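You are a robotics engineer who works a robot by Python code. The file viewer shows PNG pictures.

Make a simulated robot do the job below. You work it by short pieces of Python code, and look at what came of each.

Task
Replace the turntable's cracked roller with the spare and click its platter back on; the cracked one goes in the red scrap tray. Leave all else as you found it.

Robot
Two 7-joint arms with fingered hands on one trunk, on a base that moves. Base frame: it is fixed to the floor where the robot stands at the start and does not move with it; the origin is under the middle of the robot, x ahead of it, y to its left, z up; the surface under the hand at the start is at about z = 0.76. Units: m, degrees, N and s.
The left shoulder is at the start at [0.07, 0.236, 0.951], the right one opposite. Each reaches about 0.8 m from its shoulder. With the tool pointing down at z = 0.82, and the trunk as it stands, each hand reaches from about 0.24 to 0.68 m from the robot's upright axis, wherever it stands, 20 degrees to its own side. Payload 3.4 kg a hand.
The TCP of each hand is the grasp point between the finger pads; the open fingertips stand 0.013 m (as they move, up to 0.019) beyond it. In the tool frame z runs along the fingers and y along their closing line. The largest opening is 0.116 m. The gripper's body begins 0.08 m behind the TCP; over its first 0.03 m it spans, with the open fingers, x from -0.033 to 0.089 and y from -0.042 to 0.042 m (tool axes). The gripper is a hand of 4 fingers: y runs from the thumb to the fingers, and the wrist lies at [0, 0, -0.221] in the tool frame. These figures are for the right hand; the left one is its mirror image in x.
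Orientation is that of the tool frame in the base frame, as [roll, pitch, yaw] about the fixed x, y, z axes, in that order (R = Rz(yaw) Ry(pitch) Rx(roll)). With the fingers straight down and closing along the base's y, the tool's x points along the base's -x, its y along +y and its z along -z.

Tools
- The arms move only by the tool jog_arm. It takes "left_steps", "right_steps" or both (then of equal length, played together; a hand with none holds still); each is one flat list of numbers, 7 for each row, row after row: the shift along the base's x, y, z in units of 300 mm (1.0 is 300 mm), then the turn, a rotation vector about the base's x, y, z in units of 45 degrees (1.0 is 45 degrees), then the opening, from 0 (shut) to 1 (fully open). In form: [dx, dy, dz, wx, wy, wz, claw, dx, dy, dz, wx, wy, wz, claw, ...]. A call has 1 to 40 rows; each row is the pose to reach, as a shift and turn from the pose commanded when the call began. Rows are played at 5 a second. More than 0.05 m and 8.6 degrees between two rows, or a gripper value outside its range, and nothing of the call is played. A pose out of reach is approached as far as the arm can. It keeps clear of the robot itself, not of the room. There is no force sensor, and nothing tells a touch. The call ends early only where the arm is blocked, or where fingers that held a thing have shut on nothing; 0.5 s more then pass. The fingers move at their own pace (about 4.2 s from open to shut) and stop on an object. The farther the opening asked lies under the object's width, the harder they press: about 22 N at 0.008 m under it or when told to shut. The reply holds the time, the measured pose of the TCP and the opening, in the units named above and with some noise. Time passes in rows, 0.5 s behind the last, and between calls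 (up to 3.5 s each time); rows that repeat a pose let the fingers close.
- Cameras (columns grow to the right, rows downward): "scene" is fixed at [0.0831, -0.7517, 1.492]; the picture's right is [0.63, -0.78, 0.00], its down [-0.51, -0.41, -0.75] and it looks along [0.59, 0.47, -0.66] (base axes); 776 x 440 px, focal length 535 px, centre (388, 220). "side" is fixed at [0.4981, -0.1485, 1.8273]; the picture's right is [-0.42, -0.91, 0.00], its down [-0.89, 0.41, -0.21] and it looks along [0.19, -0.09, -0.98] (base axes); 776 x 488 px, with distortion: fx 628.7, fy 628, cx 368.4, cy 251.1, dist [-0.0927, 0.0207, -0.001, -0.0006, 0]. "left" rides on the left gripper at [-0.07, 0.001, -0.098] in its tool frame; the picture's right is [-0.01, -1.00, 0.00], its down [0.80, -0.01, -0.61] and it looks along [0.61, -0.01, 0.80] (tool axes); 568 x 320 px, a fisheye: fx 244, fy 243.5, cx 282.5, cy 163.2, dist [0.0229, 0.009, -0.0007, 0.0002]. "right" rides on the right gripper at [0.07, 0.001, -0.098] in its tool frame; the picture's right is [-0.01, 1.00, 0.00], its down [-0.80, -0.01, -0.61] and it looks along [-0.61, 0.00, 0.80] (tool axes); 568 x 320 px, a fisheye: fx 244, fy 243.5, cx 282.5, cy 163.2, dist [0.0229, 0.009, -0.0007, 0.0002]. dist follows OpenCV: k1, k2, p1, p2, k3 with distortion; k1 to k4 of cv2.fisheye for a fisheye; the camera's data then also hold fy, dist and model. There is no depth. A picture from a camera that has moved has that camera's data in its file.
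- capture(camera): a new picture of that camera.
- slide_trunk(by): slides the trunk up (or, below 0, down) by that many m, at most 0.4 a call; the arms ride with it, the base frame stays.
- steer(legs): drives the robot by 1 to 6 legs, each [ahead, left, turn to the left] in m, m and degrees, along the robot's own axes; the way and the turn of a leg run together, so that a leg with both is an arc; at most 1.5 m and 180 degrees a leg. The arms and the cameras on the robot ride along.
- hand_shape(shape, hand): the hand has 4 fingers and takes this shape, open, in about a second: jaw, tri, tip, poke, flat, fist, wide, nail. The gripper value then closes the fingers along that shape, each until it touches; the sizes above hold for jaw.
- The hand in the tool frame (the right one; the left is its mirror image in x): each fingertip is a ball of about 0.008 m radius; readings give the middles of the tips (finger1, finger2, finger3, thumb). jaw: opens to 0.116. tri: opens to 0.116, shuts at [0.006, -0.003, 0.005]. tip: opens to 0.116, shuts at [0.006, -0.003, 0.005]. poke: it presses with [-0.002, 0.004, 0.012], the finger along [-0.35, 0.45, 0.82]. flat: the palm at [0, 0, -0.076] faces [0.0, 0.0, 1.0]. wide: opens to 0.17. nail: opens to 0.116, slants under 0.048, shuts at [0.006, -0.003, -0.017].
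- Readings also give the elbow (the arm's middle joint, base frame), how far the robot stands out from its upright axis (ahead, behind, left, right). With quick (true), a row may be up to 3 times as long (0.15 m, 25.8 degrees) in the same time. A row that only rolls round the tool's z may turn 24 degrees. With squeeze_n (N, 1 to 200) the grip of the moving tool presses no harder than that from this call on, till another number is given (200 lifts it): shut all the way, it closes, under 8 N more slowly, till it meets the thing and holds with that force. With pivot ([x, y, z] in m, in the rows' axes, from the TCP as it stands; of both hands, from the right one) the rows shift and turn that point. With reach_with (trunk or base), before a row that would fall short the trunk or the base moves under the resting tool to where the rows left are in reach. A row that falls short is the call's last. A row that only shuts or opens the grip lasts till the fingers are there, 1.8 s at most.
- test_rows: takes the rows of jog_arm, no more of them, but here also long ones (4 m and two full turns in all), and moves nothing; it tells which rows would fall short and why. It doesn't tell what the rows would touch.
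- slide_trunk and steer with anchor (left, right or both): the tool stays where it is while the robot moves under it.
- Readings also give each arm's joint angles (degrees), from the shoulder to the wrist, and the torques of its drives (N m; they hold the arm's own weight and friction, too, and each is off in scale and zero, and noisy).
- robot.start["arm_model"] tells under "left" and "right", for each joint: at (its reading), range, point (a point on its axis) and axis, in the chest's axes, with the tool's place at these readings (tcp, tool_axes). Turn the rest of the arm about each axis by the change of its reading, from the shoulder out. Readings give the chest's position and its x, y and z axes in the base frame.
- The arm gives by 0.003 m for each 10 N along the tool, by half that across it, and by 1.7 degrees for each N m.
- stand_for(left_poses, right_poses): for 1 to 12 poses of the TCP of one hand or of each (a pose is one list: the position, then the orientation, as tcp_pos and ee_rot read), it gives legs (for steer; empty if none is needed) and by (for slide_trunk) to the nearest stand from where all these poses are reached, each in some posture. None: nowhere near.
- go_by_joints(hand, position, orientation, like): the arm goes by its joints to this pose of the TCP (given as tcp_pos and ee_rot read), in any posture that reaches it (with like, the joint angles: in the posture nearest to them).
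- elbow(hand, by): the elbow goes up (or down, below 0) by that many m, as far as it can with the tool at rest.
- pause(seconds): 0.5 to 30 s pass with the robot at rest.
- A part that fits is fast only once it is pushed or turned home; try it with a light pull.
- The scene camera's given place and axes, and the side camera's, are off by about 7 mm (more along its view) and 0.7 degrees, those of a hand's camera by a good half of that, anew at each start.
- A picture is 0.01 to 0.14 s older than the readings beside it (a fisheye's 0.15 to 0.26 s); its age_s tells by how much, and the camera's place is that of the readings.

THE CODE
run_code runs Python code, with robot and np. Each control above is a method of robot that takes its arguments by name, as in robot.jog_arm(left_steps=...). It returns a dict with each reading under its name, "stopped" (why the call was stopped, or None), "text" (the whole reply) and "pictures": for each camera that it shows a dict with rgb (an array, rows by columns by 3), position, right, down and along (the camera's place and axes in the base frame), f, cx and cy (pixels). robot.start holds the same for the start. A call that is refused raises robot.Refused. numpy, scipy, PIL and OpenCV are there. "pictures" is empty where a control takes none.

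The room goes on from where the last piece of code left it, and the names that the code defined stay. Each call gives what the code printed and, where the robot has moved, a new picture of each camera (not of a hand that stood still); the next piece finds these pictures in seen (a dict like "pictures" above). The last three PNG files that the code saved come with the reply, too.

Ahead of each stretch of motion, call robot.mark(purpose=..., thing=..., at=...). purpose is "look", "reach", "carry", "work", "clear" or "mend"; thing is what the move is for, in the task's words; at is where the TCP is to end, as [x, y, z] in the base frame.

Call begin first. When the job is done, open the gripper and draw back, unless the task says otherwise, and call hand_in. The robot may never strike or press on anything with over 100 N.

Request:
begin()

```text
The code runs in /workdir/runs/start0.
time: 0.0
left_tcp_pos: [0.4936, 0.216, 0.9108]
left_ee_rot: [-180.0, -0.1, -180.0]
left_grip_width: 0.1158
left_shape: jaw
left_fingertips: [[-0.0193, 0.0653, 0.0053], [0.0193, 0.0654, 0.0056], [0.019, -0.0661, 0.0054], [-0.0187, -0.0661, 0.0043]]
left_joint angles: [100.7, 41.9, -72.0, 86.7, 97.1, -115.2, 137.7]
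left_joint torques: [12.69, -1.2, 5.64, 0.19, -0.01, -0.16, -0.07]
left_elbow: [0.2865, 0.3986, 1.0015]
right_tcp_pos: [0.5315, -0.2031, 1.0041]
right_ee_rot: [-180.0, 0.0, -179.9]
right_grip_width: 0.116
right_shape: jaw
right_fingertips: [[0.0192, 0.0656, 0.0052], [-0.0192, 0.0664, 0.0049], [-0.0191, -0.0659, 0.0046], [0.0189, -0.0652, 0.0044]]
right_joint angles: [122.6, 26.0, -93.1, 56.3, 109.1, -115.2, -56.2]
right_joint torques: [11.39, -1.64, 5.1, -1.51, -0.1, -0.05, -0.02]
right_elbow: [0.287, -0.3273, 1.09]
trunk travel left (down, up): [-0.458, 0.482]
robot x, y, heading: [-0.0018, 0.0012, -0.1]
stands out: [0.59, 0.263, 0.472, 0.395]
chest position: [0.0028, 0.0003, 0.9515]
chest axes: [[1.0, 0.0, -0.0032], [0.0, 1.0, -0.0002], [0.0032, 0.0002, 1.0]]
at 0 s; pictures: scene, right, left, side
```

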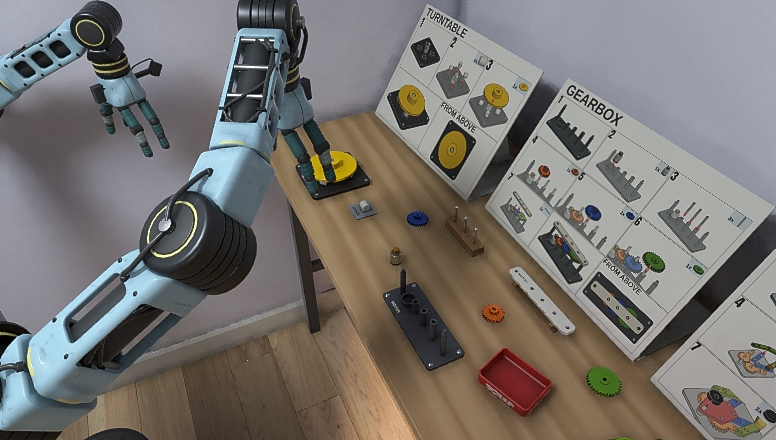

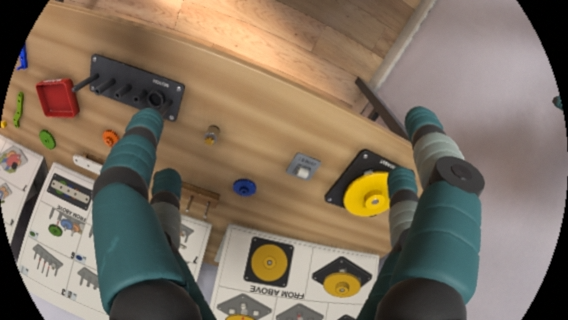

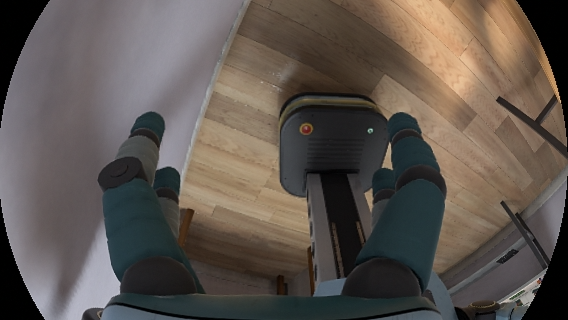

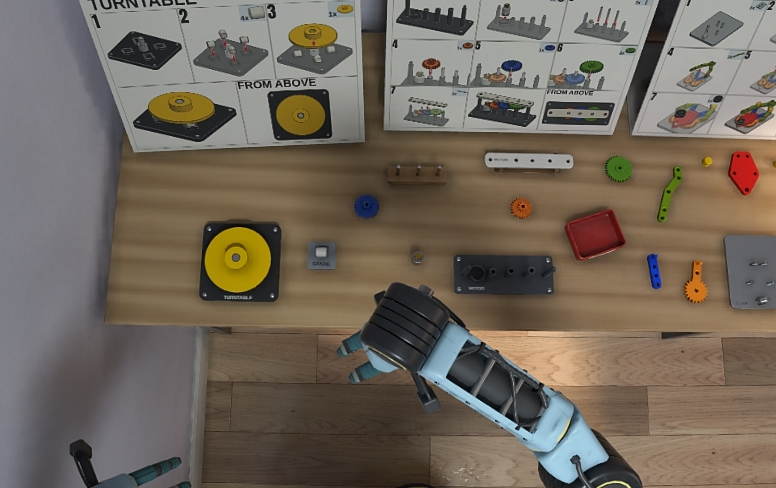

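```python
from PIL import Image
import cv2, json
S=robot.start
print([k for k in S.keys()])
print(S['arm_model'])
for k,p in S['pictures'].items():
    print(k,{a:(b if a!='rgb' else b.shape) for a,b in p.items()})
def crop(p,box,sc,name):
    im=Image.fromarray(p['rgb'] if isinstance(p,dict) else p).crop(box)
    im=im.resize((int(im.width*sc),int(im.height*sc)),Image.BICUBIC); im.save(name); return im
crop(S['pictures']['side'],(80,0,380,160),4,'a.png')
crop(S['pictures']['side'],(180,190,380,320),6,'b.png')
crop(S['pictures']['scene'],(280,0,560,240),4,'c.png')
```

```text
['stopped', 'text', 'time', 'left_tcp_pos', 'left_ee_rot', 'left_grip_width', 'left_shape', 'left_fingertips', 'left_joint angles', 'left_joint torques', 'left_elbow', 'right_tcp_pos', 'right_ee_rot', 'right_grip_width', 'right_shape', 'right_fingertips', 'right_joint angles', 'right_joint torques', 'right_elbow', 'trunk travel left (down, up)', 'robot x, y, heading', 'stands out', 'chest position', 'chest axes', 'pictures', 'arm_model']
{'left': {'at': [100.67, 41.94, -72.05, 86.74, 97.11, -115.25, 137.66], 'range': [[-66.0, 170.0], [-23.0, 147.0], [-147.0, 147.0], [2.0, 144.0], [-164.0, 164.0], [-115.0, 115.0], [-172.0, 172.0]], 'point': [[0.067, 0.169, 0.0003], [0.067, 0.2359, 0.0004], [0.1269, 0.2907, 0.0119], [0.283, 0.3984, 0.0508], [0.362, 0.3537, 0.0959], [0.4872, 0.2158, 0.1845], [0.4875, 0.2158, 0.1295]], 'axis': [[0.0, -1.0, -0.0002], [-0.1883, -0.0002, 0.9821], [-0.7306, -0.6683, -0.1402], [0.3814, -0.2291, -0.8955], [-0.607, 0.6686, -0.4296], [-0.739, -0.6737, -0.0042], [-0.0054, -0.0003, 1.0]], 'slides': [False, False, False, False, False, False, False], 'tcp': [0.4884, 0.2158, -0.0369], 'tool_axes': [[-1.0, -0.0001, -0.0054], [-0.0001, 1.0, 0.0003], [0.0054, 0.0003, -1.0]]}, 'right':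 {'at': [122.61, 26.04, -93.06, 56.35, 109.06, -115.21, -56.23], 'range': [[-66.0, 170.0], [-23.0, 147.0], [-147.0, 147.0], [2.0, 144.0], [-164.0, 164.0], [-115.0, 115.0], [-172.0, 172.0]], 'point': [[0.067, -0.1694, 0.0003], [0.067, -0.2363, 0.0003], [0.1289, -0.2723, 0.0402], [0.2849, -0.3306, 0.1389], [0.3694, -0.3065, 0.1892], [0.5241, -0.2026, 0.2779], [0.5244, -0.2026, 0.2229]], 'axis': [[0.0, -1.0, -0.0002], [0.5416, 0.0002, -0.8406], [0.7553, -0.4391, 0.4866], [-0.5211, 0.0479, 0.8521], [0.7494, 0.5035, 0.43], [0.5562, -0.831, 0.0036], [0.0057, -0.0005, -1.0]], 'slides': [False, False, False, False, False, False, False], 'tcp': [0.5253, -0.2027, 0.0565], 'tool_axes': [[-1.0, -0.0005, -0.0057], [-0.0005, 1.0, -0.0005], [0.0057, -0.0005, -1.0]]}}
scene {'position': array([ 0.0831, -0.7517,  1.492 ]), 'right': array([ 0.6298, -0.7768,  0.    ]), 'down': array([-0.5104, -0.4138, -0.7538]), 'along': array([ 0.5856,  0.4748, -0.6571]), 'f': 534.8, 'cx': 388.0, 'cy': 220.0, 'age_s': 0.05, 'rgb': (440, 776, 3)}
right {'position': array([ 0.4615, -0.2025,  1.1023]), 'right': array([ 0.0093,  1.    , -0.0019]), 'down': array([ 0.7956, -0.0062,  0.6059]), 'along': array([ 0.6059, -0.0071, -0.7956]), 'f': 244.0, 'cx': 282.5, 'cy': 163.2, 'fy': 243.5, 'dist': array([ 0.0229,  0.009 , -0.0007,  0.0002]), 'model': 'fisheye', 'age_s': 0.234, 'rgb': (320, 568, 3)}
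left {'position': array([0.5657, 0.216 , 1.0094]), 'right': array([ 9.3e-03, -1.0e+00,  4.0e-04]), 'down': array([-0.7957, -0.0072,  0.6056]), 'along': array([-0.6056, -0.006 , -0.7957]), 'f': 244.0, 'cx': 282.5, 'cy': 163.2, 'fy': 243.5, 'dist': array([ 0.0229,  0.009 , -0.0007,  0.0002]), 'model': 'fisheye', 'age_s': 0.19, 'rgb': (320, 568, 3)}
side {'position': array([ 0.4981, -0.1485,  1.8273]), 'right': array([-0.4244, -0.9055,  0.    ]), 'down': array([-0.8853,  0.4149, -0.2099]), 'along': array([ 0.19  , -0.0891, -0.9777]), 'f': 628.7, 'cx': 368.4, 'cy': 251.1, 'fy': 628.0, 'dist': array([-0.0927,  0.0207, -0.001 , -0.0006,  0.    ]), 'model': 'radial', 'age_s': 0.024, 'rgb': (488, 776, 3)}
at 0 s; pictures: a.png, b.png, c.png
```

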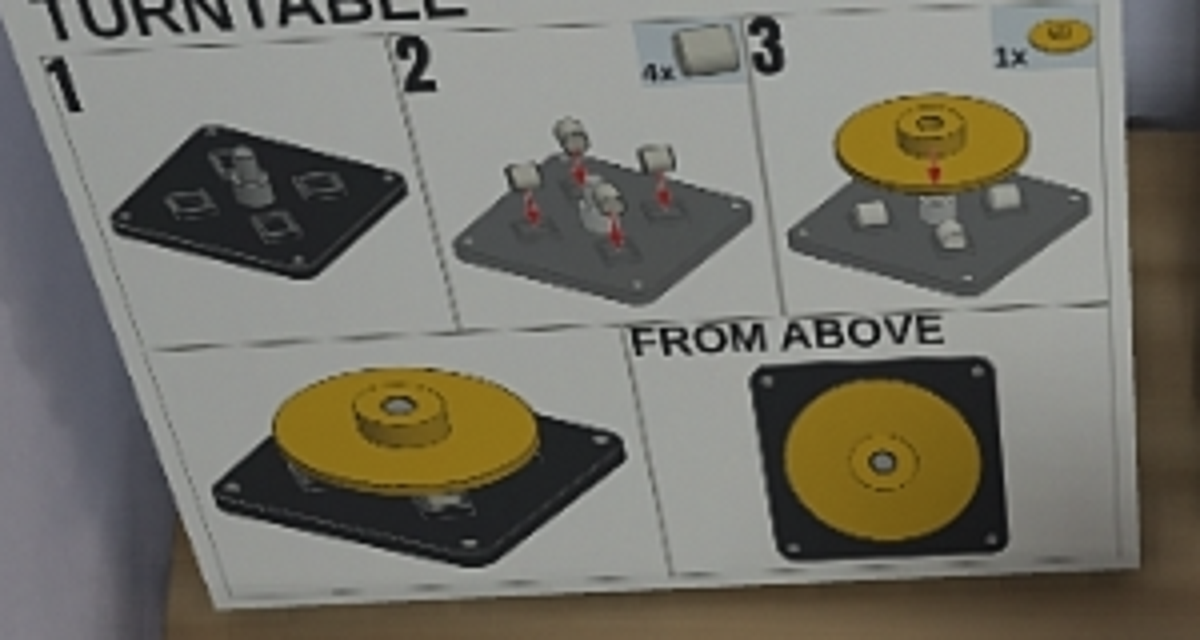

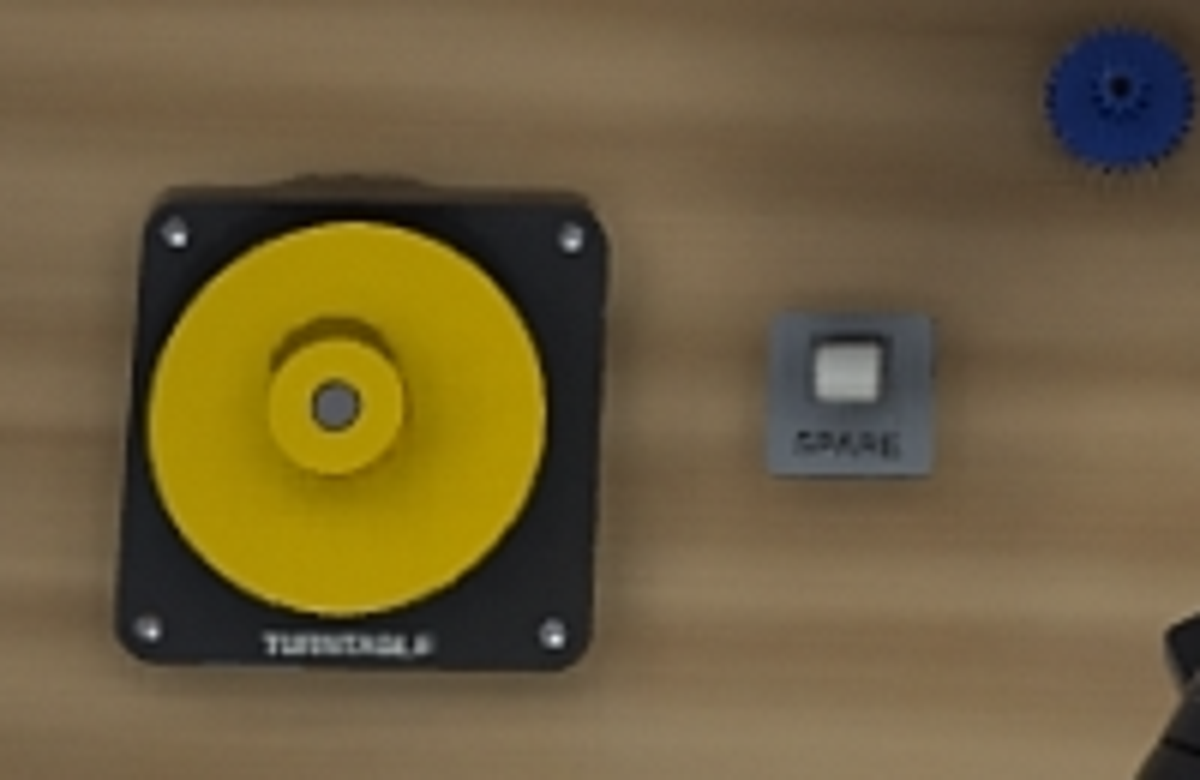

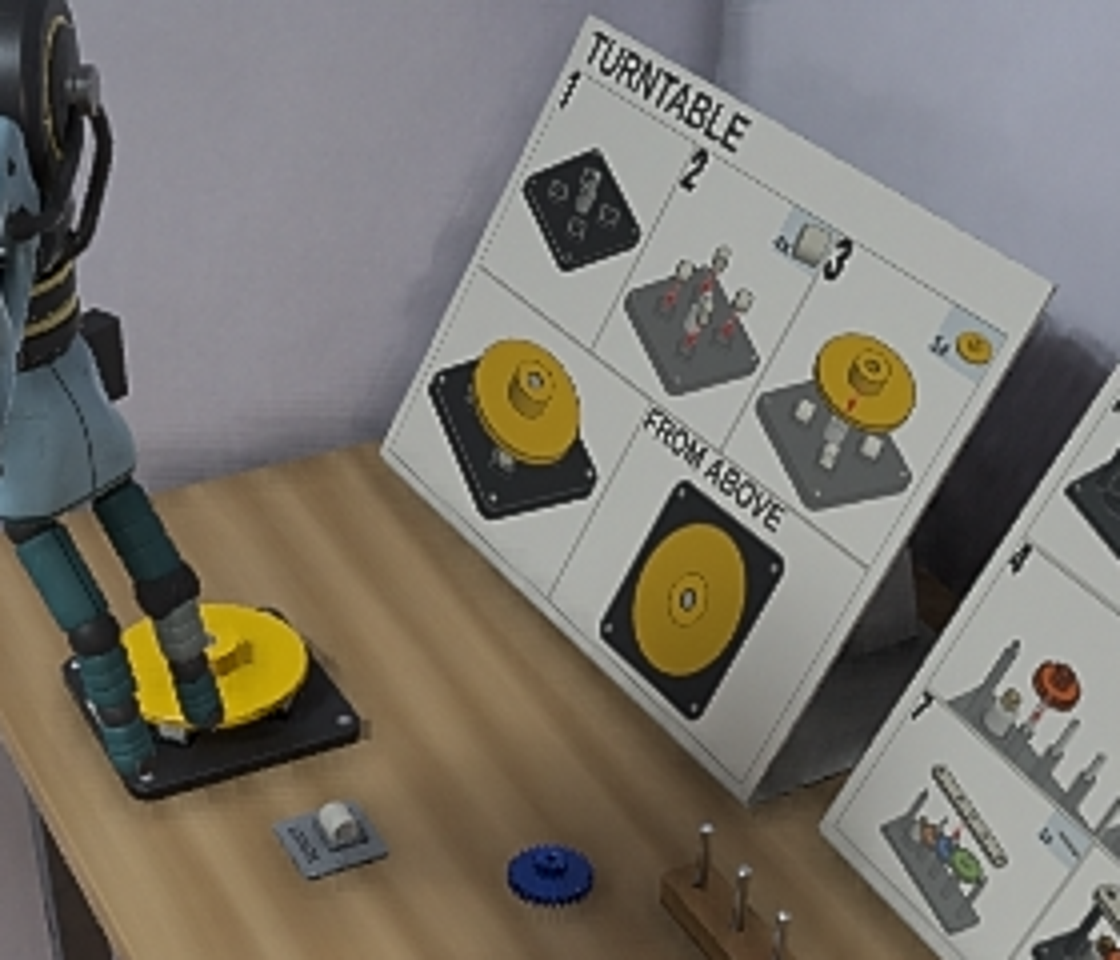

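```python
from scipy.spatial.transform import Rotation as Rot
from scipy.optimize import least_squares
np.set_printoptions(precision=4,suppress=True)
def Kof(p): return np.array([[p['f'],0,p['cx']],[0,p.get('fy',p['f']),p['cy']],[0,0,1.]])
def Rof(p):
    M=np.stack([p['right'],p['down'],p['along']],1).astype(float)
    u,s,vt=np.linalg.svd(M); return u@vt
def ray(p,uv):
    uv=np.array(uv,float).reshape(-1,1,2); K=Kof(p)
    m=p.get('model')
    if m=='fisheye': n=cv2.fisheye.undistortPoints(uv,K,np.array(p['dist'],float))
    elif m=='radial': n=cv2.undistortPointsIter(uv,K,np.array(p['dist'],float),None,None,(3,50,1e-9))
    else: n=cv2.undistortPoints(uv,K,None)
    n=n.reshape(-1,2); d=np.c_[n,np.ones(len(n))]@Rof(p).T
    return d/np.linalg.norm(d,axis=1,keepdims=True)
def bp(p,uv,z):
    d=ray(p,uv); o=np.array(p['position']); t=(z-o[2])/d[:,2]
    return np.squeeze(o+d*t[:,None])
def proj(p,X):
    X=np.array(X,float).reshape(-1,3); c=(X-p['position'])@Rof(p); K=Kof(p); m=p.get('model')
    if m=='fisheye':
        r=np.hypot(c[:,0],c[:,1]); th=np.arctan2(r,c[:,2]); k=p['dist']
        td=th*(1+k[0]*th**2+k[1]*th**4+k[2]*th**6+k[3]*th**8)
        uv=np.c_[K[0,0]*td*c[:,0]/r+K[0,2],K[1,1]*td*c[:,1]/r+K[1,2]]
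    else:
        uv=cv2.projectPoints(c,np.zeros(3),np.zeros(3),K,np.array(p['dist'],float) if m=='radial' else None)[0].reshape(-1,2)
    return np.squeeze(uv)
def tri(obs):
    A=np.zeros((3,3));b=np.zeros(3)
    for p,uv in obs:
        d=ray(p,uv)[0];M=np.eye(3)-np.outer(d,d);A+=M;b+=M@p['position']
    X=np.linalg.solve(A,b)
    return X,[np.round(proj(p,X)-uv,1) for p,uv in obs]
def cap(c,n=6):
    ps=[robot.capture(camera=c)['pictures'][c] for i in range(n)]
    p=dict(ps[-1]); p['rgb']=np.mean([q['rgb'].astype(float) for q in ps],0).round().astype(np.uint8)
    for k in ['position','right','down','along']: p[k]=np.mean([q[k] for q in ps],0)
    return p
sd0=cap('side');sc0=cap('scene');r0=cap('right')
crop(sc0,(290,130,410,230),10,'a.png')
crop(r0,(270,130,430,230),8,'b.png')
crop(sd0,(190,210,350,310),8,'c.png')
for n,uv in dict(tl=(134,150),fl=(105,323),fr=(775,332),tt=(240,261),sp=(321,252),tray=(595,235),blue=(366,207)).items(): print(n,bp(sd0,uv,0.76))
```

```text
tl [1.058  0.0615 0.76  ]
fl [0.783  0.2191 0.76  ]
fr [ 0.2696 -0.8314  0.76  ]
tt [ 0.7842 -0.0364  0.76  ]
sp [ 0.739  -0.1705  0.76  ]
tray [ 0.5617 -0.6209  0.76  ]
blue [ 0.7794 -0.2757  0.76  ]
at 0 s; pictures: a.png, b.png, c.png
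```

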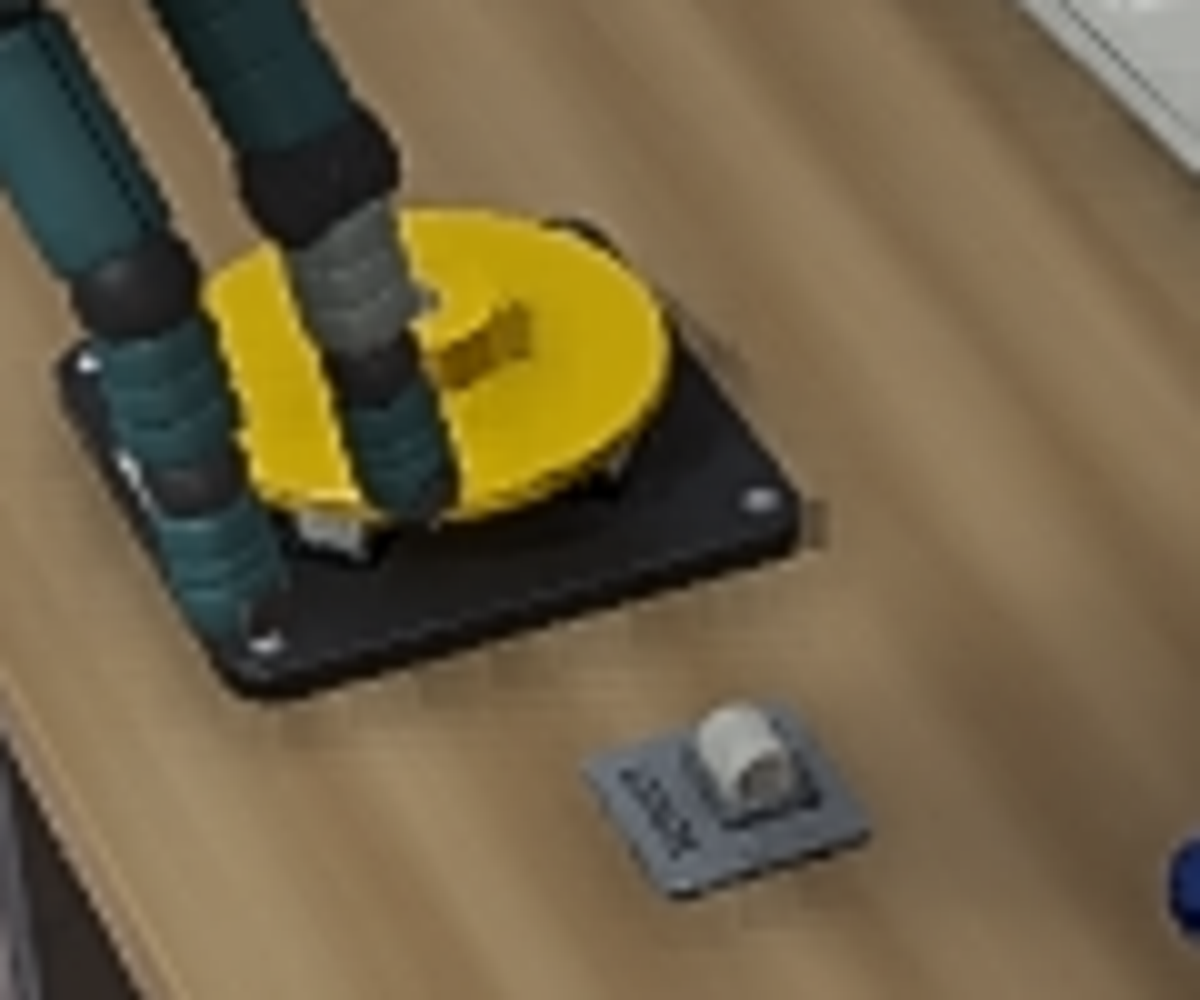

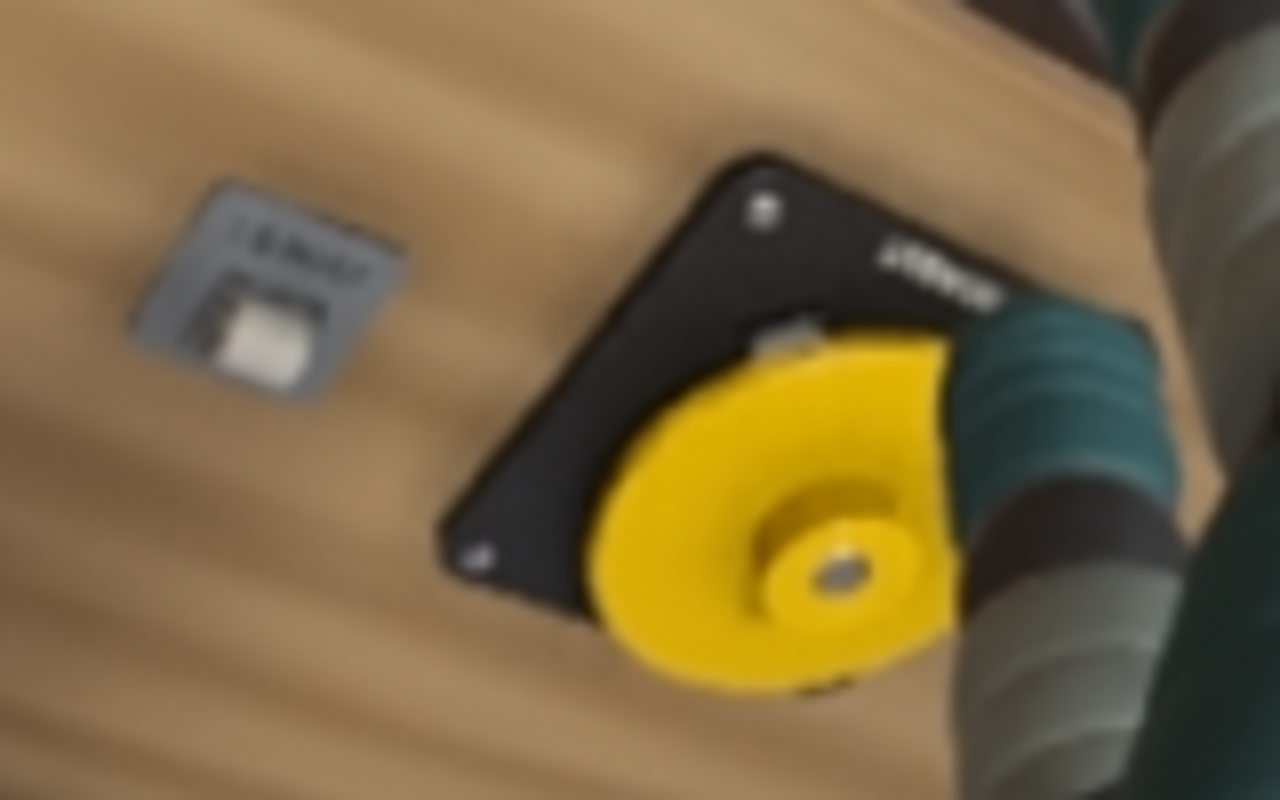

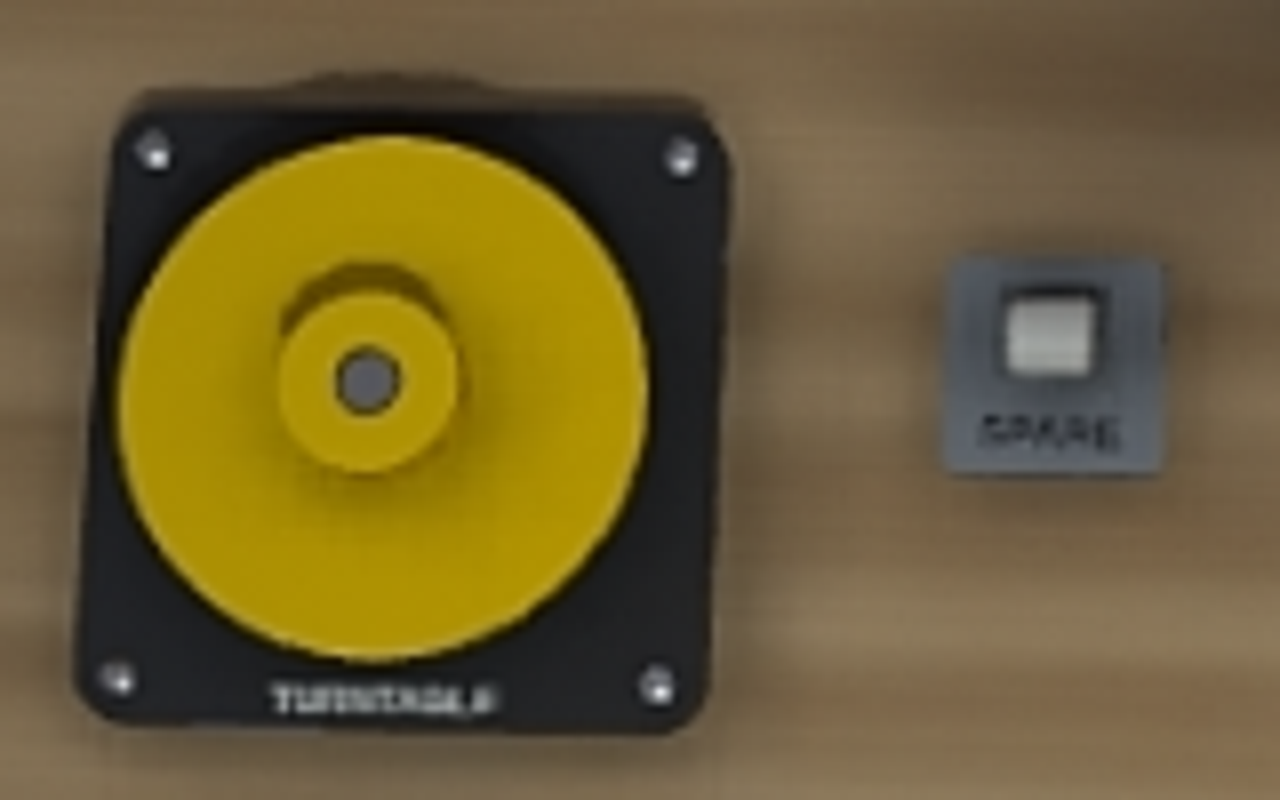

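```python
l0=cap('left')
def cp(box,sc): return lambda X,Y:np.array([box[0]+X/sc-0.5,box[1]+Y/sc-0.5])
A=cp((290,130),10);B=cp((270,130),8);C=cp((190,210),8)
print('screw FR',tri([(sc0,A(265,641)),(r0,B(764,210)),(sd0,C(657,684))]))
print('screw BR',tri([(sc0,A(759,498)),(r0,B(477,556)),(sd0,C(681,156))]))
print('screw FL',tri([(sc0,A(90,360)),(sd0,C(117,677))]))
print('spindle',tri([(sc0,A(412,300)),(r0,B(841,572)),(sd0,C(367,380))]))
print('spare',tri([(sc0,A(745,755)),(r0,B(263,345)),(sd0,C(1050,337))]))
print('spare card FR',tri([(sc0,A(672,897)),(r0,B(222,178)),(sd0,C(1166,475))]))
print('spare card BR',tri([(sc0,A(876,828)),(r0,B(128,340)),(sd0,C(1168,258))]))
print('spare card FL',tri([(sc0,A(578,760)),(r0,B(412,256)),(sd0,C(940,473))]))
e=bp(sd0,[(105,323),(300,326),(500,329),(775,332)],0.76);print(e)
d=e[0]-e[-1];d/=np.linalg.norm(d);V=d;U=np.array([d[1],-d[0],0]);print(U,V,np.degrees(np.arctan2(U[1],U[0])))
T=lambda X:np.array(X)@np.stack([U,V,[0,0,1]],1)
print('wall side',T(bp(sd0,[(208,345),(203,480)],0)))
print('wall scene',T(bp(sc0,[(100,396),(200,358),(300,320)],0)))
print('wall left',T(bp(l0,[(250,3),(213,85),(185,175)],0)))
print('table edge',T(e))
print('base',bp(l0,[(283,105),(330,93),(380,105),(390,130),(280,180)],0.2))
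crop(l0,(0,0,568,320),2.5,'a.png');crop(sd0,(0,0,776,488),2,'b.png');crop(sc0,(0,0,776,440),2,'c.png')
```

```text
screw FR (array([ 0.698 , -0.0613,  0.7733]), [array([ 3.3, -0.2]), array([1.3, 0.4]), array([-0.1,  3.6])])
screw BR (array([ 0.8014, -0.1125,  0.7751]), [array([2.8, 0.1]), array([1.6, 0.9]), array([0.3, 3.1])])
screw FL (array([0.7471, 0.044 , 0.7751]), [array([ 3.1, -0.7]), array([-0.9,  4.2])])
spindle (array([ 0.7754, -0.0346,  0.8086]), [array([3.1, 0.1]), array([1.5, 0.8]), array([-0.1,  3.5])])
spare (array([ 0.7313, -0.1686,  0.7763]), [array([ 2.8, -0.5]), array([1.4, 0.3]), array([0.4, 2.9])])
spare card FR (array([ 0.6954, -0.1786,  0.7656]), [array([ 2.5, -0.2]), array([1.1, 0.7]), array([0.2, 3. ])])
spare card BR (array([ 0.7381, -0.1984,  0.7671]), [array([ 2.7, -0.3]), array([1.1, 0.7]), array([0.1, 3.2])])
spare card FL (array([ 0.7157, -0.1353,  0.7666]), [array([ 3. , -0.1]), array([1.9, 0.8]), array([0.6, 3.1])])
[[ 0.783   0.2191  0.76  ]
 [ 0.6369 -0.0854  0.76  ]
 [ 0.4876 -0.3909  0.76  ]
 [ 0.2696 -0.8314  0.76  ]]
[ 0.8984 -0.4391  0.    ] [0.4391 0.8984 0.    ] -26.04766756203127
wall side [[0.6181 0.5526 0.    ]
 [0.2393 0.5448 0.    ]]
wall scene [[-0.0269  0.5388  0.    ]
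 [ 0.2775  0.549   0.    ]
 [ 0.6228  0.5606  0.    ]]
wall left [[ 0.3608  0.5547  0.    ]
 [-0.0239  0.5635  0.    ]
 [-0.5975  0.5571  0.    ]]
table edge [[ 0.6073  0.5407  0.76  ]
 [ 0.6097  0.2029  0.76  ]
 [ 0.6097 -0.1371  0.76  ]
 [ 0.6073 -0.6285  0.76  ]]
base [[ 0.2121  0.2106  0.2   ]
 [ 0.2631  0.0453  0.2   ]
 [ 0.2272 -0.1523  0.2   ]
 [ 0.1216 -0.2205  0.2   ]
 [-0.1436  0.2201  0.2   ]]
at 0 s; pictures: a.png, b.png, c.png
```

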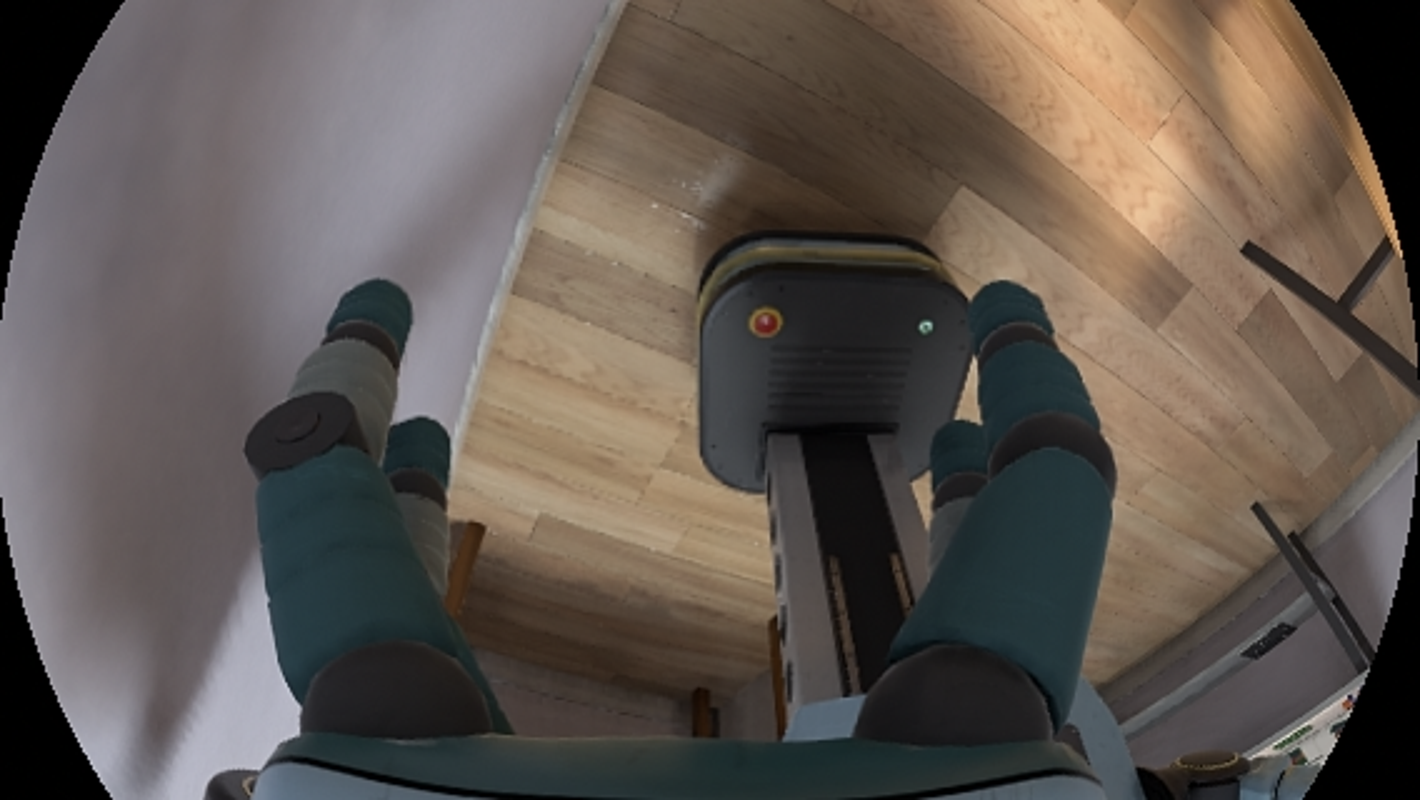

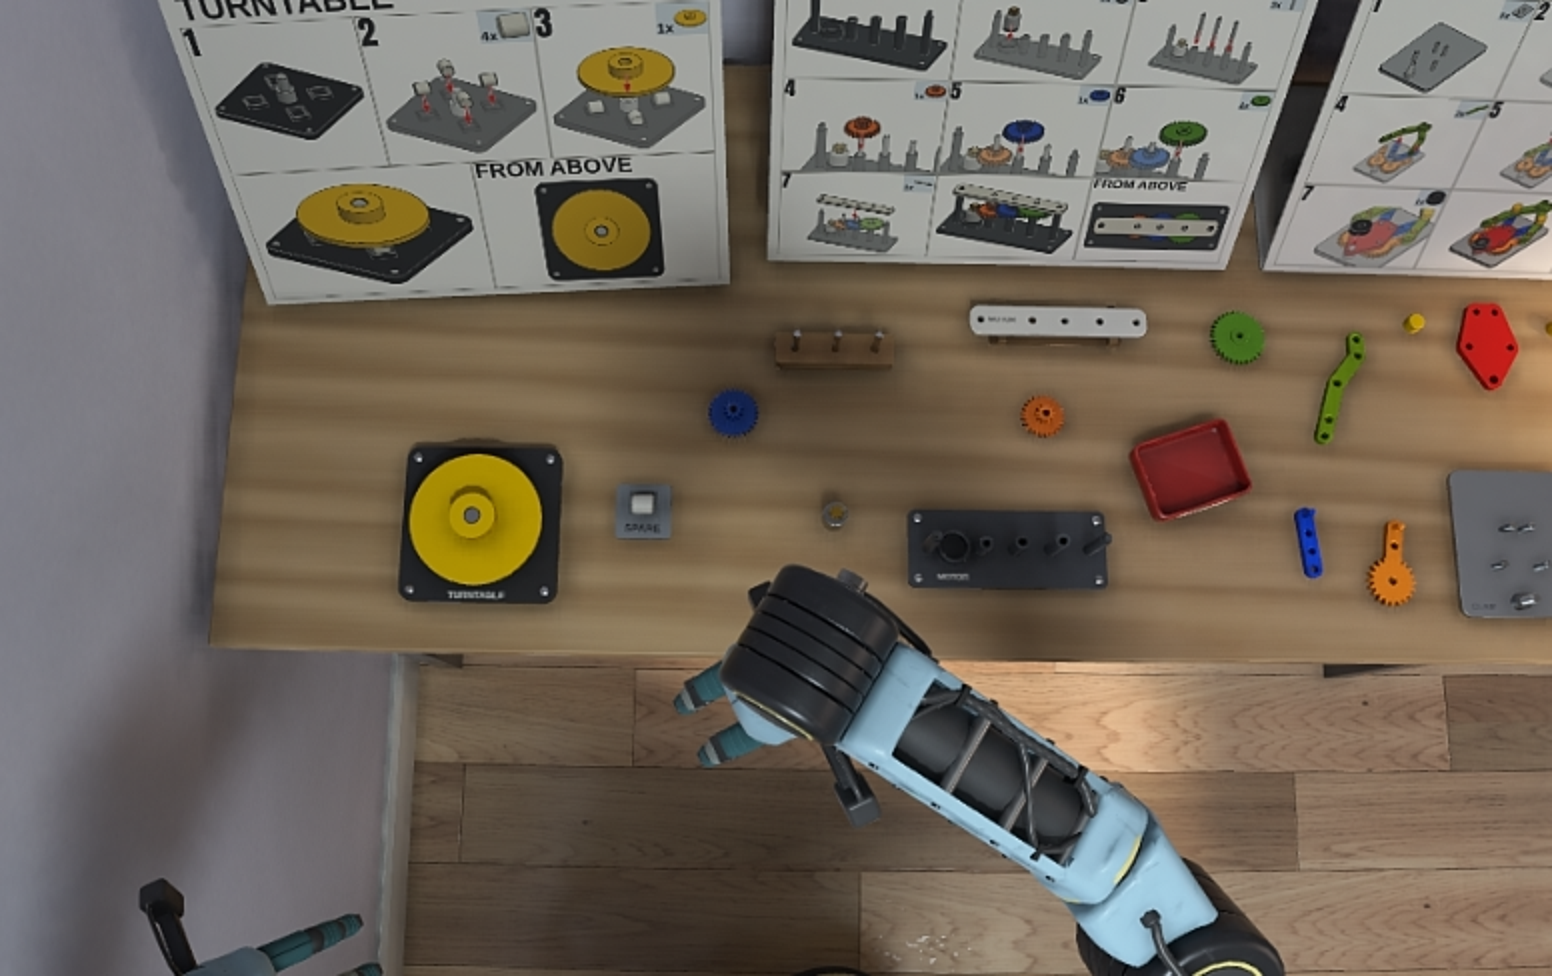

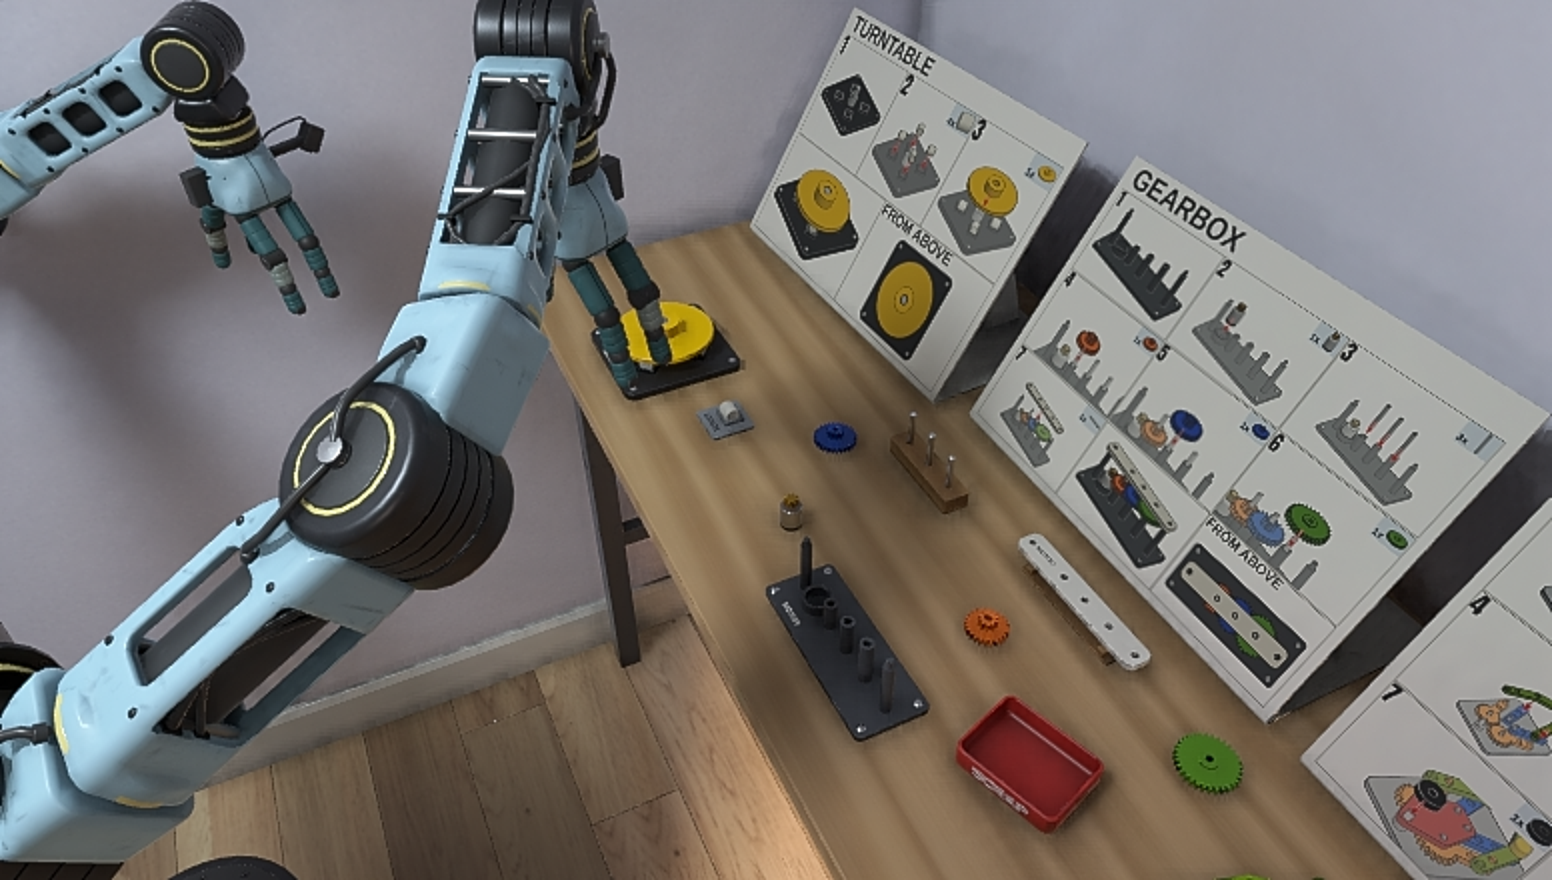

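```python
AM=S['arm_model']['left']
def fk(q):
    R=np.eye(3);t=np.zeros(3);pts=[]
    for i in range(7):
        p=np.array(AM['point'][i]);a=np.array(AM['axis'][i]);a=a/np.linalg.norm(a)
        pts.append(R@p+t)
        Ri=Rot.from_rotvec(a*np.radians(q[i]-AM['at'][i])).as_matrix()
        t=R@(p-Ri@p)+t;R=R@Ri
    return R@np.array(AM['tcp'])+t,R@np.array(AM['tool_axes']).T,np.array(pts)
TH=np.degrees(np.arctan2(U[1],U[0]))
W=lambda X:np.array(X,float)@np.stack([U,V,[0,0,1]],0)
Rz=lambda a:Rot.from_euler('z',a,degrees=True).as_matrix()
def Rtool(psi): return Rz(psi+TH)@np.diag([-1.,1,-1])
lo,hi=np.array(AM['range']).T
def iks(Xt,psi,stand,zc,n=25):
    Rb=Rz(stand[2]+TH);o=W([stand[0],stand[1],zc])
    X=Rb.T@(W(Xt)-o);Rt=Rb.T@Rtool(psi);out=[]
    q0=np.clip(np.array(AM['at']),lo+1,hi-1);q0[6]=30
    for ez in [-0.3,0.0]:
        def f(q):
            p,R,pts=fk(q);return np.r_[(p-X)*1000,Rot.from_matrix(R@Rt.T).as_rotvec()*300,(pts[3][2]-ez)*5]
        r=least_squares(f,q0,bounds=(lo,hi));p,R,pts=fk(r.x)
        out.append((round(np.linalg.norm(r.fun[:6]),1),r.x.round(0),T(Rb@pts[3]+o).round(3)))
    return out
for zc in [0.951,1.05]:
  for n,X,psi in [('hub',(0.712,0.31,0.807),-45),('park',(0.845,0.2,0.78),-45),('roll',(0.74,0.34,0.787),-135),('spare',(0.731,0.17,0.78),-90),('tray',(0.77,-0.311,0.80),-70),('trayhi',(0.77,-0.311,0.89),-70)]:
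    for o in iks(X,psi,(0.25,-0.18,-22),zc): print(zc,n,o)
print('post',T(tri([(sc0,(403,269)),(sd0,(465,272))])[0]),T(tri([(sc0,(444.5,329)),(sd0,(553,268))])[0]))
print('pins',T(tri([(sc0,(456.5,207)),(sd0,(398,167))])[0]))
print('board bottom',T(bp(sd0,[(134,152),(365,142)],0.763)), T(bp(sc0,[(375,113),(467,201)],0.763)))
print('tray',[T(tri([(sc0,a),(sd0,b)])[0]) for a,b in [((504,348),(565,221)),((552,382),(612,209)),((525,412),(626,243)),((478,374),(578,260))]])
```

```text
0.951 hub (np.float64(0.0), array([ 122.,  114.,  -95.,   94.,   78., -115.,   45.]), array([0.434, 0.283, 0.905]))
0.951 hub (np.float64(0.0), array([  94.,  114.,  -79.,   94.,   89., -105.,   46.]), array([0.418, 0.288, 0.951]))
0.951 park (np.float64(0.0), array([  31.,   70.,   -1.,   78.,   64., -115.,   55.]), array([0.565, 0.224, 0.884]))
0.951 park (np.float64(0.0), array([  75.,   85.,  -65.,   78.,   87., -100.,   59.]), array([0.548, 0.246, 0.951]))
0.951 roll (np.float64(0.0), array([ 142.,  110., -111.,   82.,   68., -115.,  -53.]), array([0.467, 0.273, 0.89 ]))
0.951 roll (np.float64(0.0), array([  94.,  108.,  -82.,   82.,   87., -101.,  -50.]), array([0.446, 0.285, 0.951]))
0.951 spare (np.float64(0.0), array([ 146.,  112., -124.,  112.,   80., -115.,   27.]), array([0.471, 0.269, 0.878]))
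0.951 spare (np.float64(0.0), array([ 94., 107., -84., 112.,  93., -99.,  28.]), array([0.453, 0.284, 0.951]))
0.951 tray (np.float64(0.0), array([  76.,   13.,  -55.,   74.,   66., -115.,   93.]), array([ 0.664, -0.051,  0.904]))
0.951 tray (np.float64(0.0), array([  88.,   18.,  -74.,   74.,   84., -104.,   96.]), array([ 0.672, -0.031,  0.951]))
0.951 trayhi (np.float64(0.0), array([  95.,   13.,  -66.,   65.,   83., -115.,   94.]), array([ 0.665, -0.054,  0.986]))
0.951 trayhi (np.float64(0.0), array([  95.,   13.,  -66.,   65.,   83., -115.,   94.]), array([ 0.665, -0.054,  0.986]))
1.05 hub (np.float64(0.0), array([ 152.,  127., -120.,   96.,   57., -115.,   38.]), array([0.436, 0.25 , 0.914]))
1.05 hub (np.float64(0.0), array([ 89., 116., -93.,  96.,  90., -86.,  46.]), array([0.409, 0.288, 1.05 ]))
1.05 park (np.float64(0.0), array([  21.,   48.,   19.,   78.,   36., -115.,   43.]), array([0.561, 0.173, 0.894]))
1.05 park (np.float64(0.0), array([ 102.,   85., -112.,   78.,   93.,  -81.,   59.]), array([0.548, 0.246, 1.05 ]))
1.05 roll (np.float64(0.0), array([ 170.,  128., -127.,   82.,   42., -115.,  -64.]), array([0.477, 0.23 , 0.899]))
1.05 roll (np.float64(0.0), array([ 87., 109., -96.,  82.,  92., -82., -50.]), array([0.443, 0.285, 1.05 ]))
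1.05 spare (np.float64(0.0), array([ 162.,  131., -142.,  113.,   57., -115.,   17.]), array([0.454, 0.228, 0.887]))
1.05 spare (np.float64(0.0), array([ 87., 107., -96., 113.,  87., -81.,  28.]), array([0.452, 0.284, 1.05 ]))
1.05 tray (np.float64(0.0), array([  55.,    6.,  -40.,   75.,   40., -115.,   83.]), array([ 0.625, -0.066,  0.913]))
1.05 tray (np.float64(0.0), array([ 90.,  20., -96.,  75.,  92., -84.,  97.]), array([ 0.673, -0.023,  1.05 ]))
1.05 trayhi (np.float64(0.0), array([  74.,   13.,  -54.,   74.,   64., -115.,   93.]), array([ 0.662, -0.051,  0.994]))
1.05 trayhi (np.float64(0.0), array([  88.,   19.,  -76.,   74.,   85., -102.,   96.]), array([ 0.672, -0.029,  1.05 ]))
post [ 0.697  -0.0692  0.822 ] [ 0.7017 -0.2128  0.8243]
pins [0.8733 0.0419 0.8172]
board bottom [[0.9185 0.5182 0.763 ]
 [0.9424 0.0984 0.763 ]] [[0.9101 0.5321 0.763 ]
 [0.9384 0.1044 0.763 ]]
tray [array([ 0.7944, -0.2528,  0.7722]), array([ 0.8191, -0.3375,  0.7779]), array([ 0.7571, -0.3593,  0.7738]), array([ 0.7287, -0.2744,  0.7695])]
at 0 s; pictures: none, as the robot has not moved
```

```python
robot.mark(purpose='reach',thing='platter',at=[0.775,-0.035,0.807])
r=robot.steer(legs=[[0.2507,-0.1944,-48]])
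print(r['text'])
print(T(r['left_tcp_pos']),T(r['right_tcp_pos']),T(list(r['robot x, y, heading'][:2])+[0]))
```

```text
time: 2.9
left_tcp_pos: [0.6398, -0.4928, 0.9104]
left_ee_rot: [180.0, -0.2, 132.2]
left_grip_width: 0.1158
left_shape: jaw
left_fingertips: [[-0.0193, 0.0653, 0.0053], [0.0193, 0.0654, 0.0056], [0.019, -0.0661, 0.0054], [-0.0187, -0.0661, 0.0043]]
left_joint angles: [100.6, 41.9, -72.0, 86.7, 97.1, -115.3, 137.7]
left_joint torques: [12.75, -1.38, 5.75, 0.44, 0.02, -0.21, 0.0]
left_elbow: [0.6351, -0.2185, 1.0032]
right_tcp_pos: [0.3551, -0.8025, 1.0032]
right_ee_rot: [180.0, -0.1, 132.2]
right_grip_width: 0.116
right_shape: jaw
right_fingertips: [[0.0192, 0.0656, 0.0052], [-0.0192, 0.0664, 0.0049], [-0.0191, -0.0659, 0.0046], [0.0189, -0.0652, 0.0044]]
right_joint angles: [122.6, 25.9, -93.1, 56.1, 109.0, -115.3, -56.4]
right_joint torques: [11.56, -1.66, 5.15, -1.13, -0.1, -0.03, 0.03]
right_elbow: [0.0941, -0.7072, 1.0889]
trunk travel left (down, up): [-0.458, 0.482]
robot x, y, heading: [0.1473, -0.2736, -48.0]
stands out: [0.59, 0.263, 0.471, 0.395]
chest position: [0.151, -0.274, 0.9515]
chest axes: [[0.671, -0.7415, -0.0036], [0.7415, 0.671, 0.0], [0.0024, -0.0027, 1.0]]
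[ 0.7912 -0.1618  0.9104] [ 0.6714 -0.5651  1.0032] [ 0.2525 -0.1811  0.    ]
at 3 s; pictures: scene, right, left, side
```

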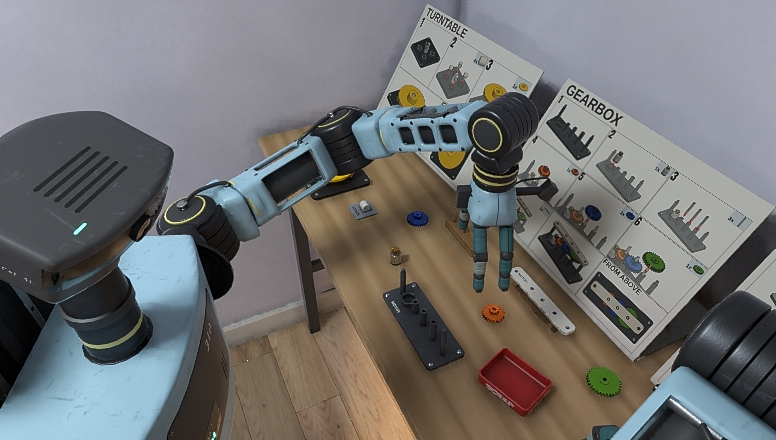

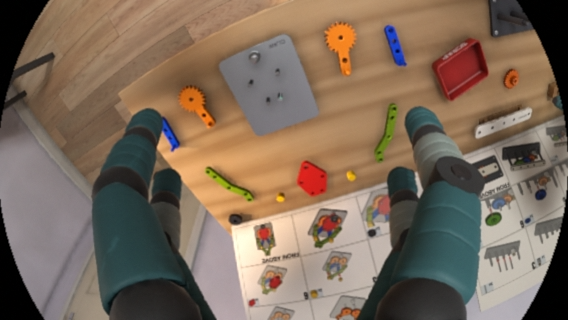

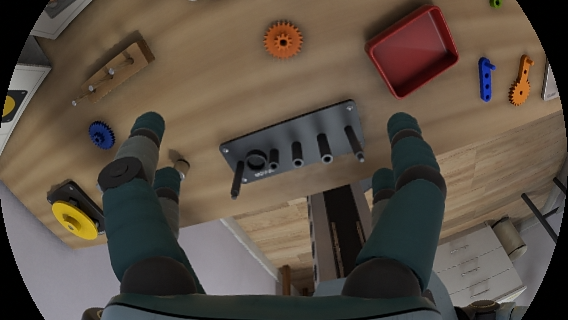

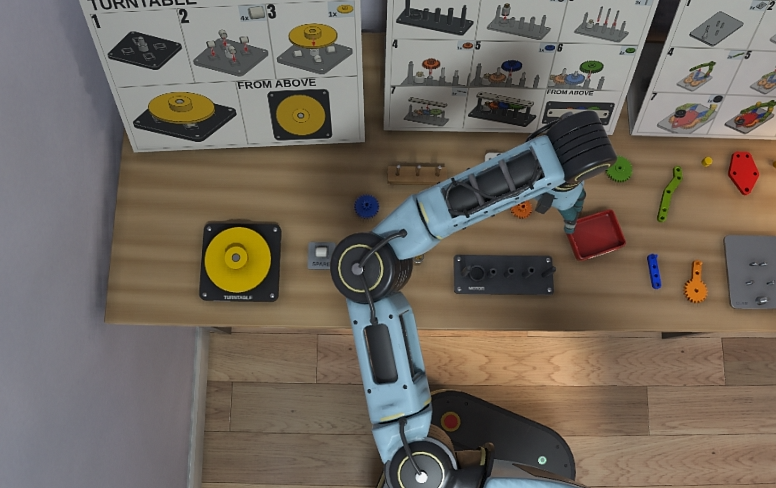

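```python
from scipy.spatial.transform import Slerp
from scipy.interpolate import PchipInterpolator
def capL(n=10):
    rs=[robot.capture(camera='left') for i in range(n)]
    ps=[r['pictures']['left'] for r in rs]
    p=dict(ps[-1]); p['rgb']=np.mean([q['rgb'].astype(float) for q in ps],0).round().astype(np.uint8)
    for k in ['position','right','down','along']: p[k]=np.mean([q[k] for q in ps],0)
    p['sd']=np.std([q['position'] for q in ps],0)
    if 'left_tcp_pos' in rs[0]:
        p['tcp']=np.mean([r['left_tcp_pos'] for r in rs],0)
        p['R']=Rot.from_euler('xyz',[r['left_ee_rot'] for r in rs],degrees=True).mean().as_matrix()
        p['tips']=np.mean([r['left_fingertips'] for r in rs],0)
        p['tq']=np.mean([r['left_joint torques'] for r in rs],0)
        p['q']=np.mean([r['left_joint angles'] for r in rs],0)
        p['w']=np.mean([r['left_grip_width'] for r in rs])
    p['last']=rs[-1]
    return p
L1=capL()
print(L1['last']['text'][:300]); print(L1['sd'],L1.get('tcp'),L1.get('R'))
cmd=dict(p=T(L1['tcp'] if 'tcp' in L1 else r['left_tcp_pos']),psi=132.2-180-TH,g=1.0)
def rows_for(wps,step=0.035,astep=7.0,ease=True,hold=0):
    # wps: list of (pos in table axes, psi, grip); smooth path through them
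    P=np.array([np.r_[cmd['p'],cmd['psi'],cmd['g']]]+[np.r_[w[0],w[1],w[2]] for w in wps])
    d=np.maximum(np.maximum(np.linalg.norm(np.diff(P[:,:3],axis=0),axis=1)/step,abs(np.diff(P[:,3]))/astep),1e-3)
    s=np.r_[0,np.cumsum(d)]; f=PchipInterpolator(s,P)
    n=max(1,int(np.ceil(s[-1]*(1.25 if ease else 1))))
    while True:
        t=np.arange(0,n+1)/n
        if ease: t=0.5*t+0.5*(3*t**2-2*t**3)
        Q=f(t*s[-1]); D=np.diff(Q,axis=0)
        if np.linalg.norm(D[:,:3],axis=1).max()<0.049 and abs(D[:,3]).max()<8.4: break
        n+=1
    return np.vstack([Q[1:]]+[Q[-1:]]*hold)
def flat(Q):
    return [float(x) for q in Q for x in np.r_[W(q[:3]-cmd['p'])/0.3,0,0,(q[3]-cmd['psi'])/45,np.clip(q[4],0,1)]]
def play(Q,**kw):
    Q=np.array(Q,float)
    r=robot.jog_arm(left_steps=flat(Q),**kw)
    cmd.update(p=Q[-1,:3].copy(),psi=Q[-1,3],g=Q[-1,4])
    print('rows',len(Q),'stopped',r['stopped'],'| cmd',cmd['p'],round(cmd['psi'],1),'| is',T(r['left_tcp_pos']),r['left_ee_rot'],'w',r['left_grip_width'])
    print('  q',r['left_joint angles'],'tq',r['left_joint torques'],'elbow',T(r['left_elbow']),'chest z',r['chest position'][2])
    print('  tips',r['left_fingertips'])
    return r
def go(wps,step=0.035,astep=7.0,ease=True,hold=0,**kw): return play(rows_for(wps,step,astep,ease,hold),**kw)
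Q=rows_for([((0.74,0.16,0.865),-45,0.7),((0.712,0.31,0.85),-45,0.7),((0.712,0.31,0.807),-45,0.7)])
print(robot.test_rows(left_steps=flat(Q))['text'])
```

```text
taken
[0. 0. 0.] None None
every row is in reach
left fingertips at the last pose, as now bent (base frame): [[0.844, -0.03, 0.803], [0.831, 0.006, 0.803], [0.706, -0.037, 0.803], [0.719, -0.073, 0.803]]
at 3 s; pictures: scene, side
```

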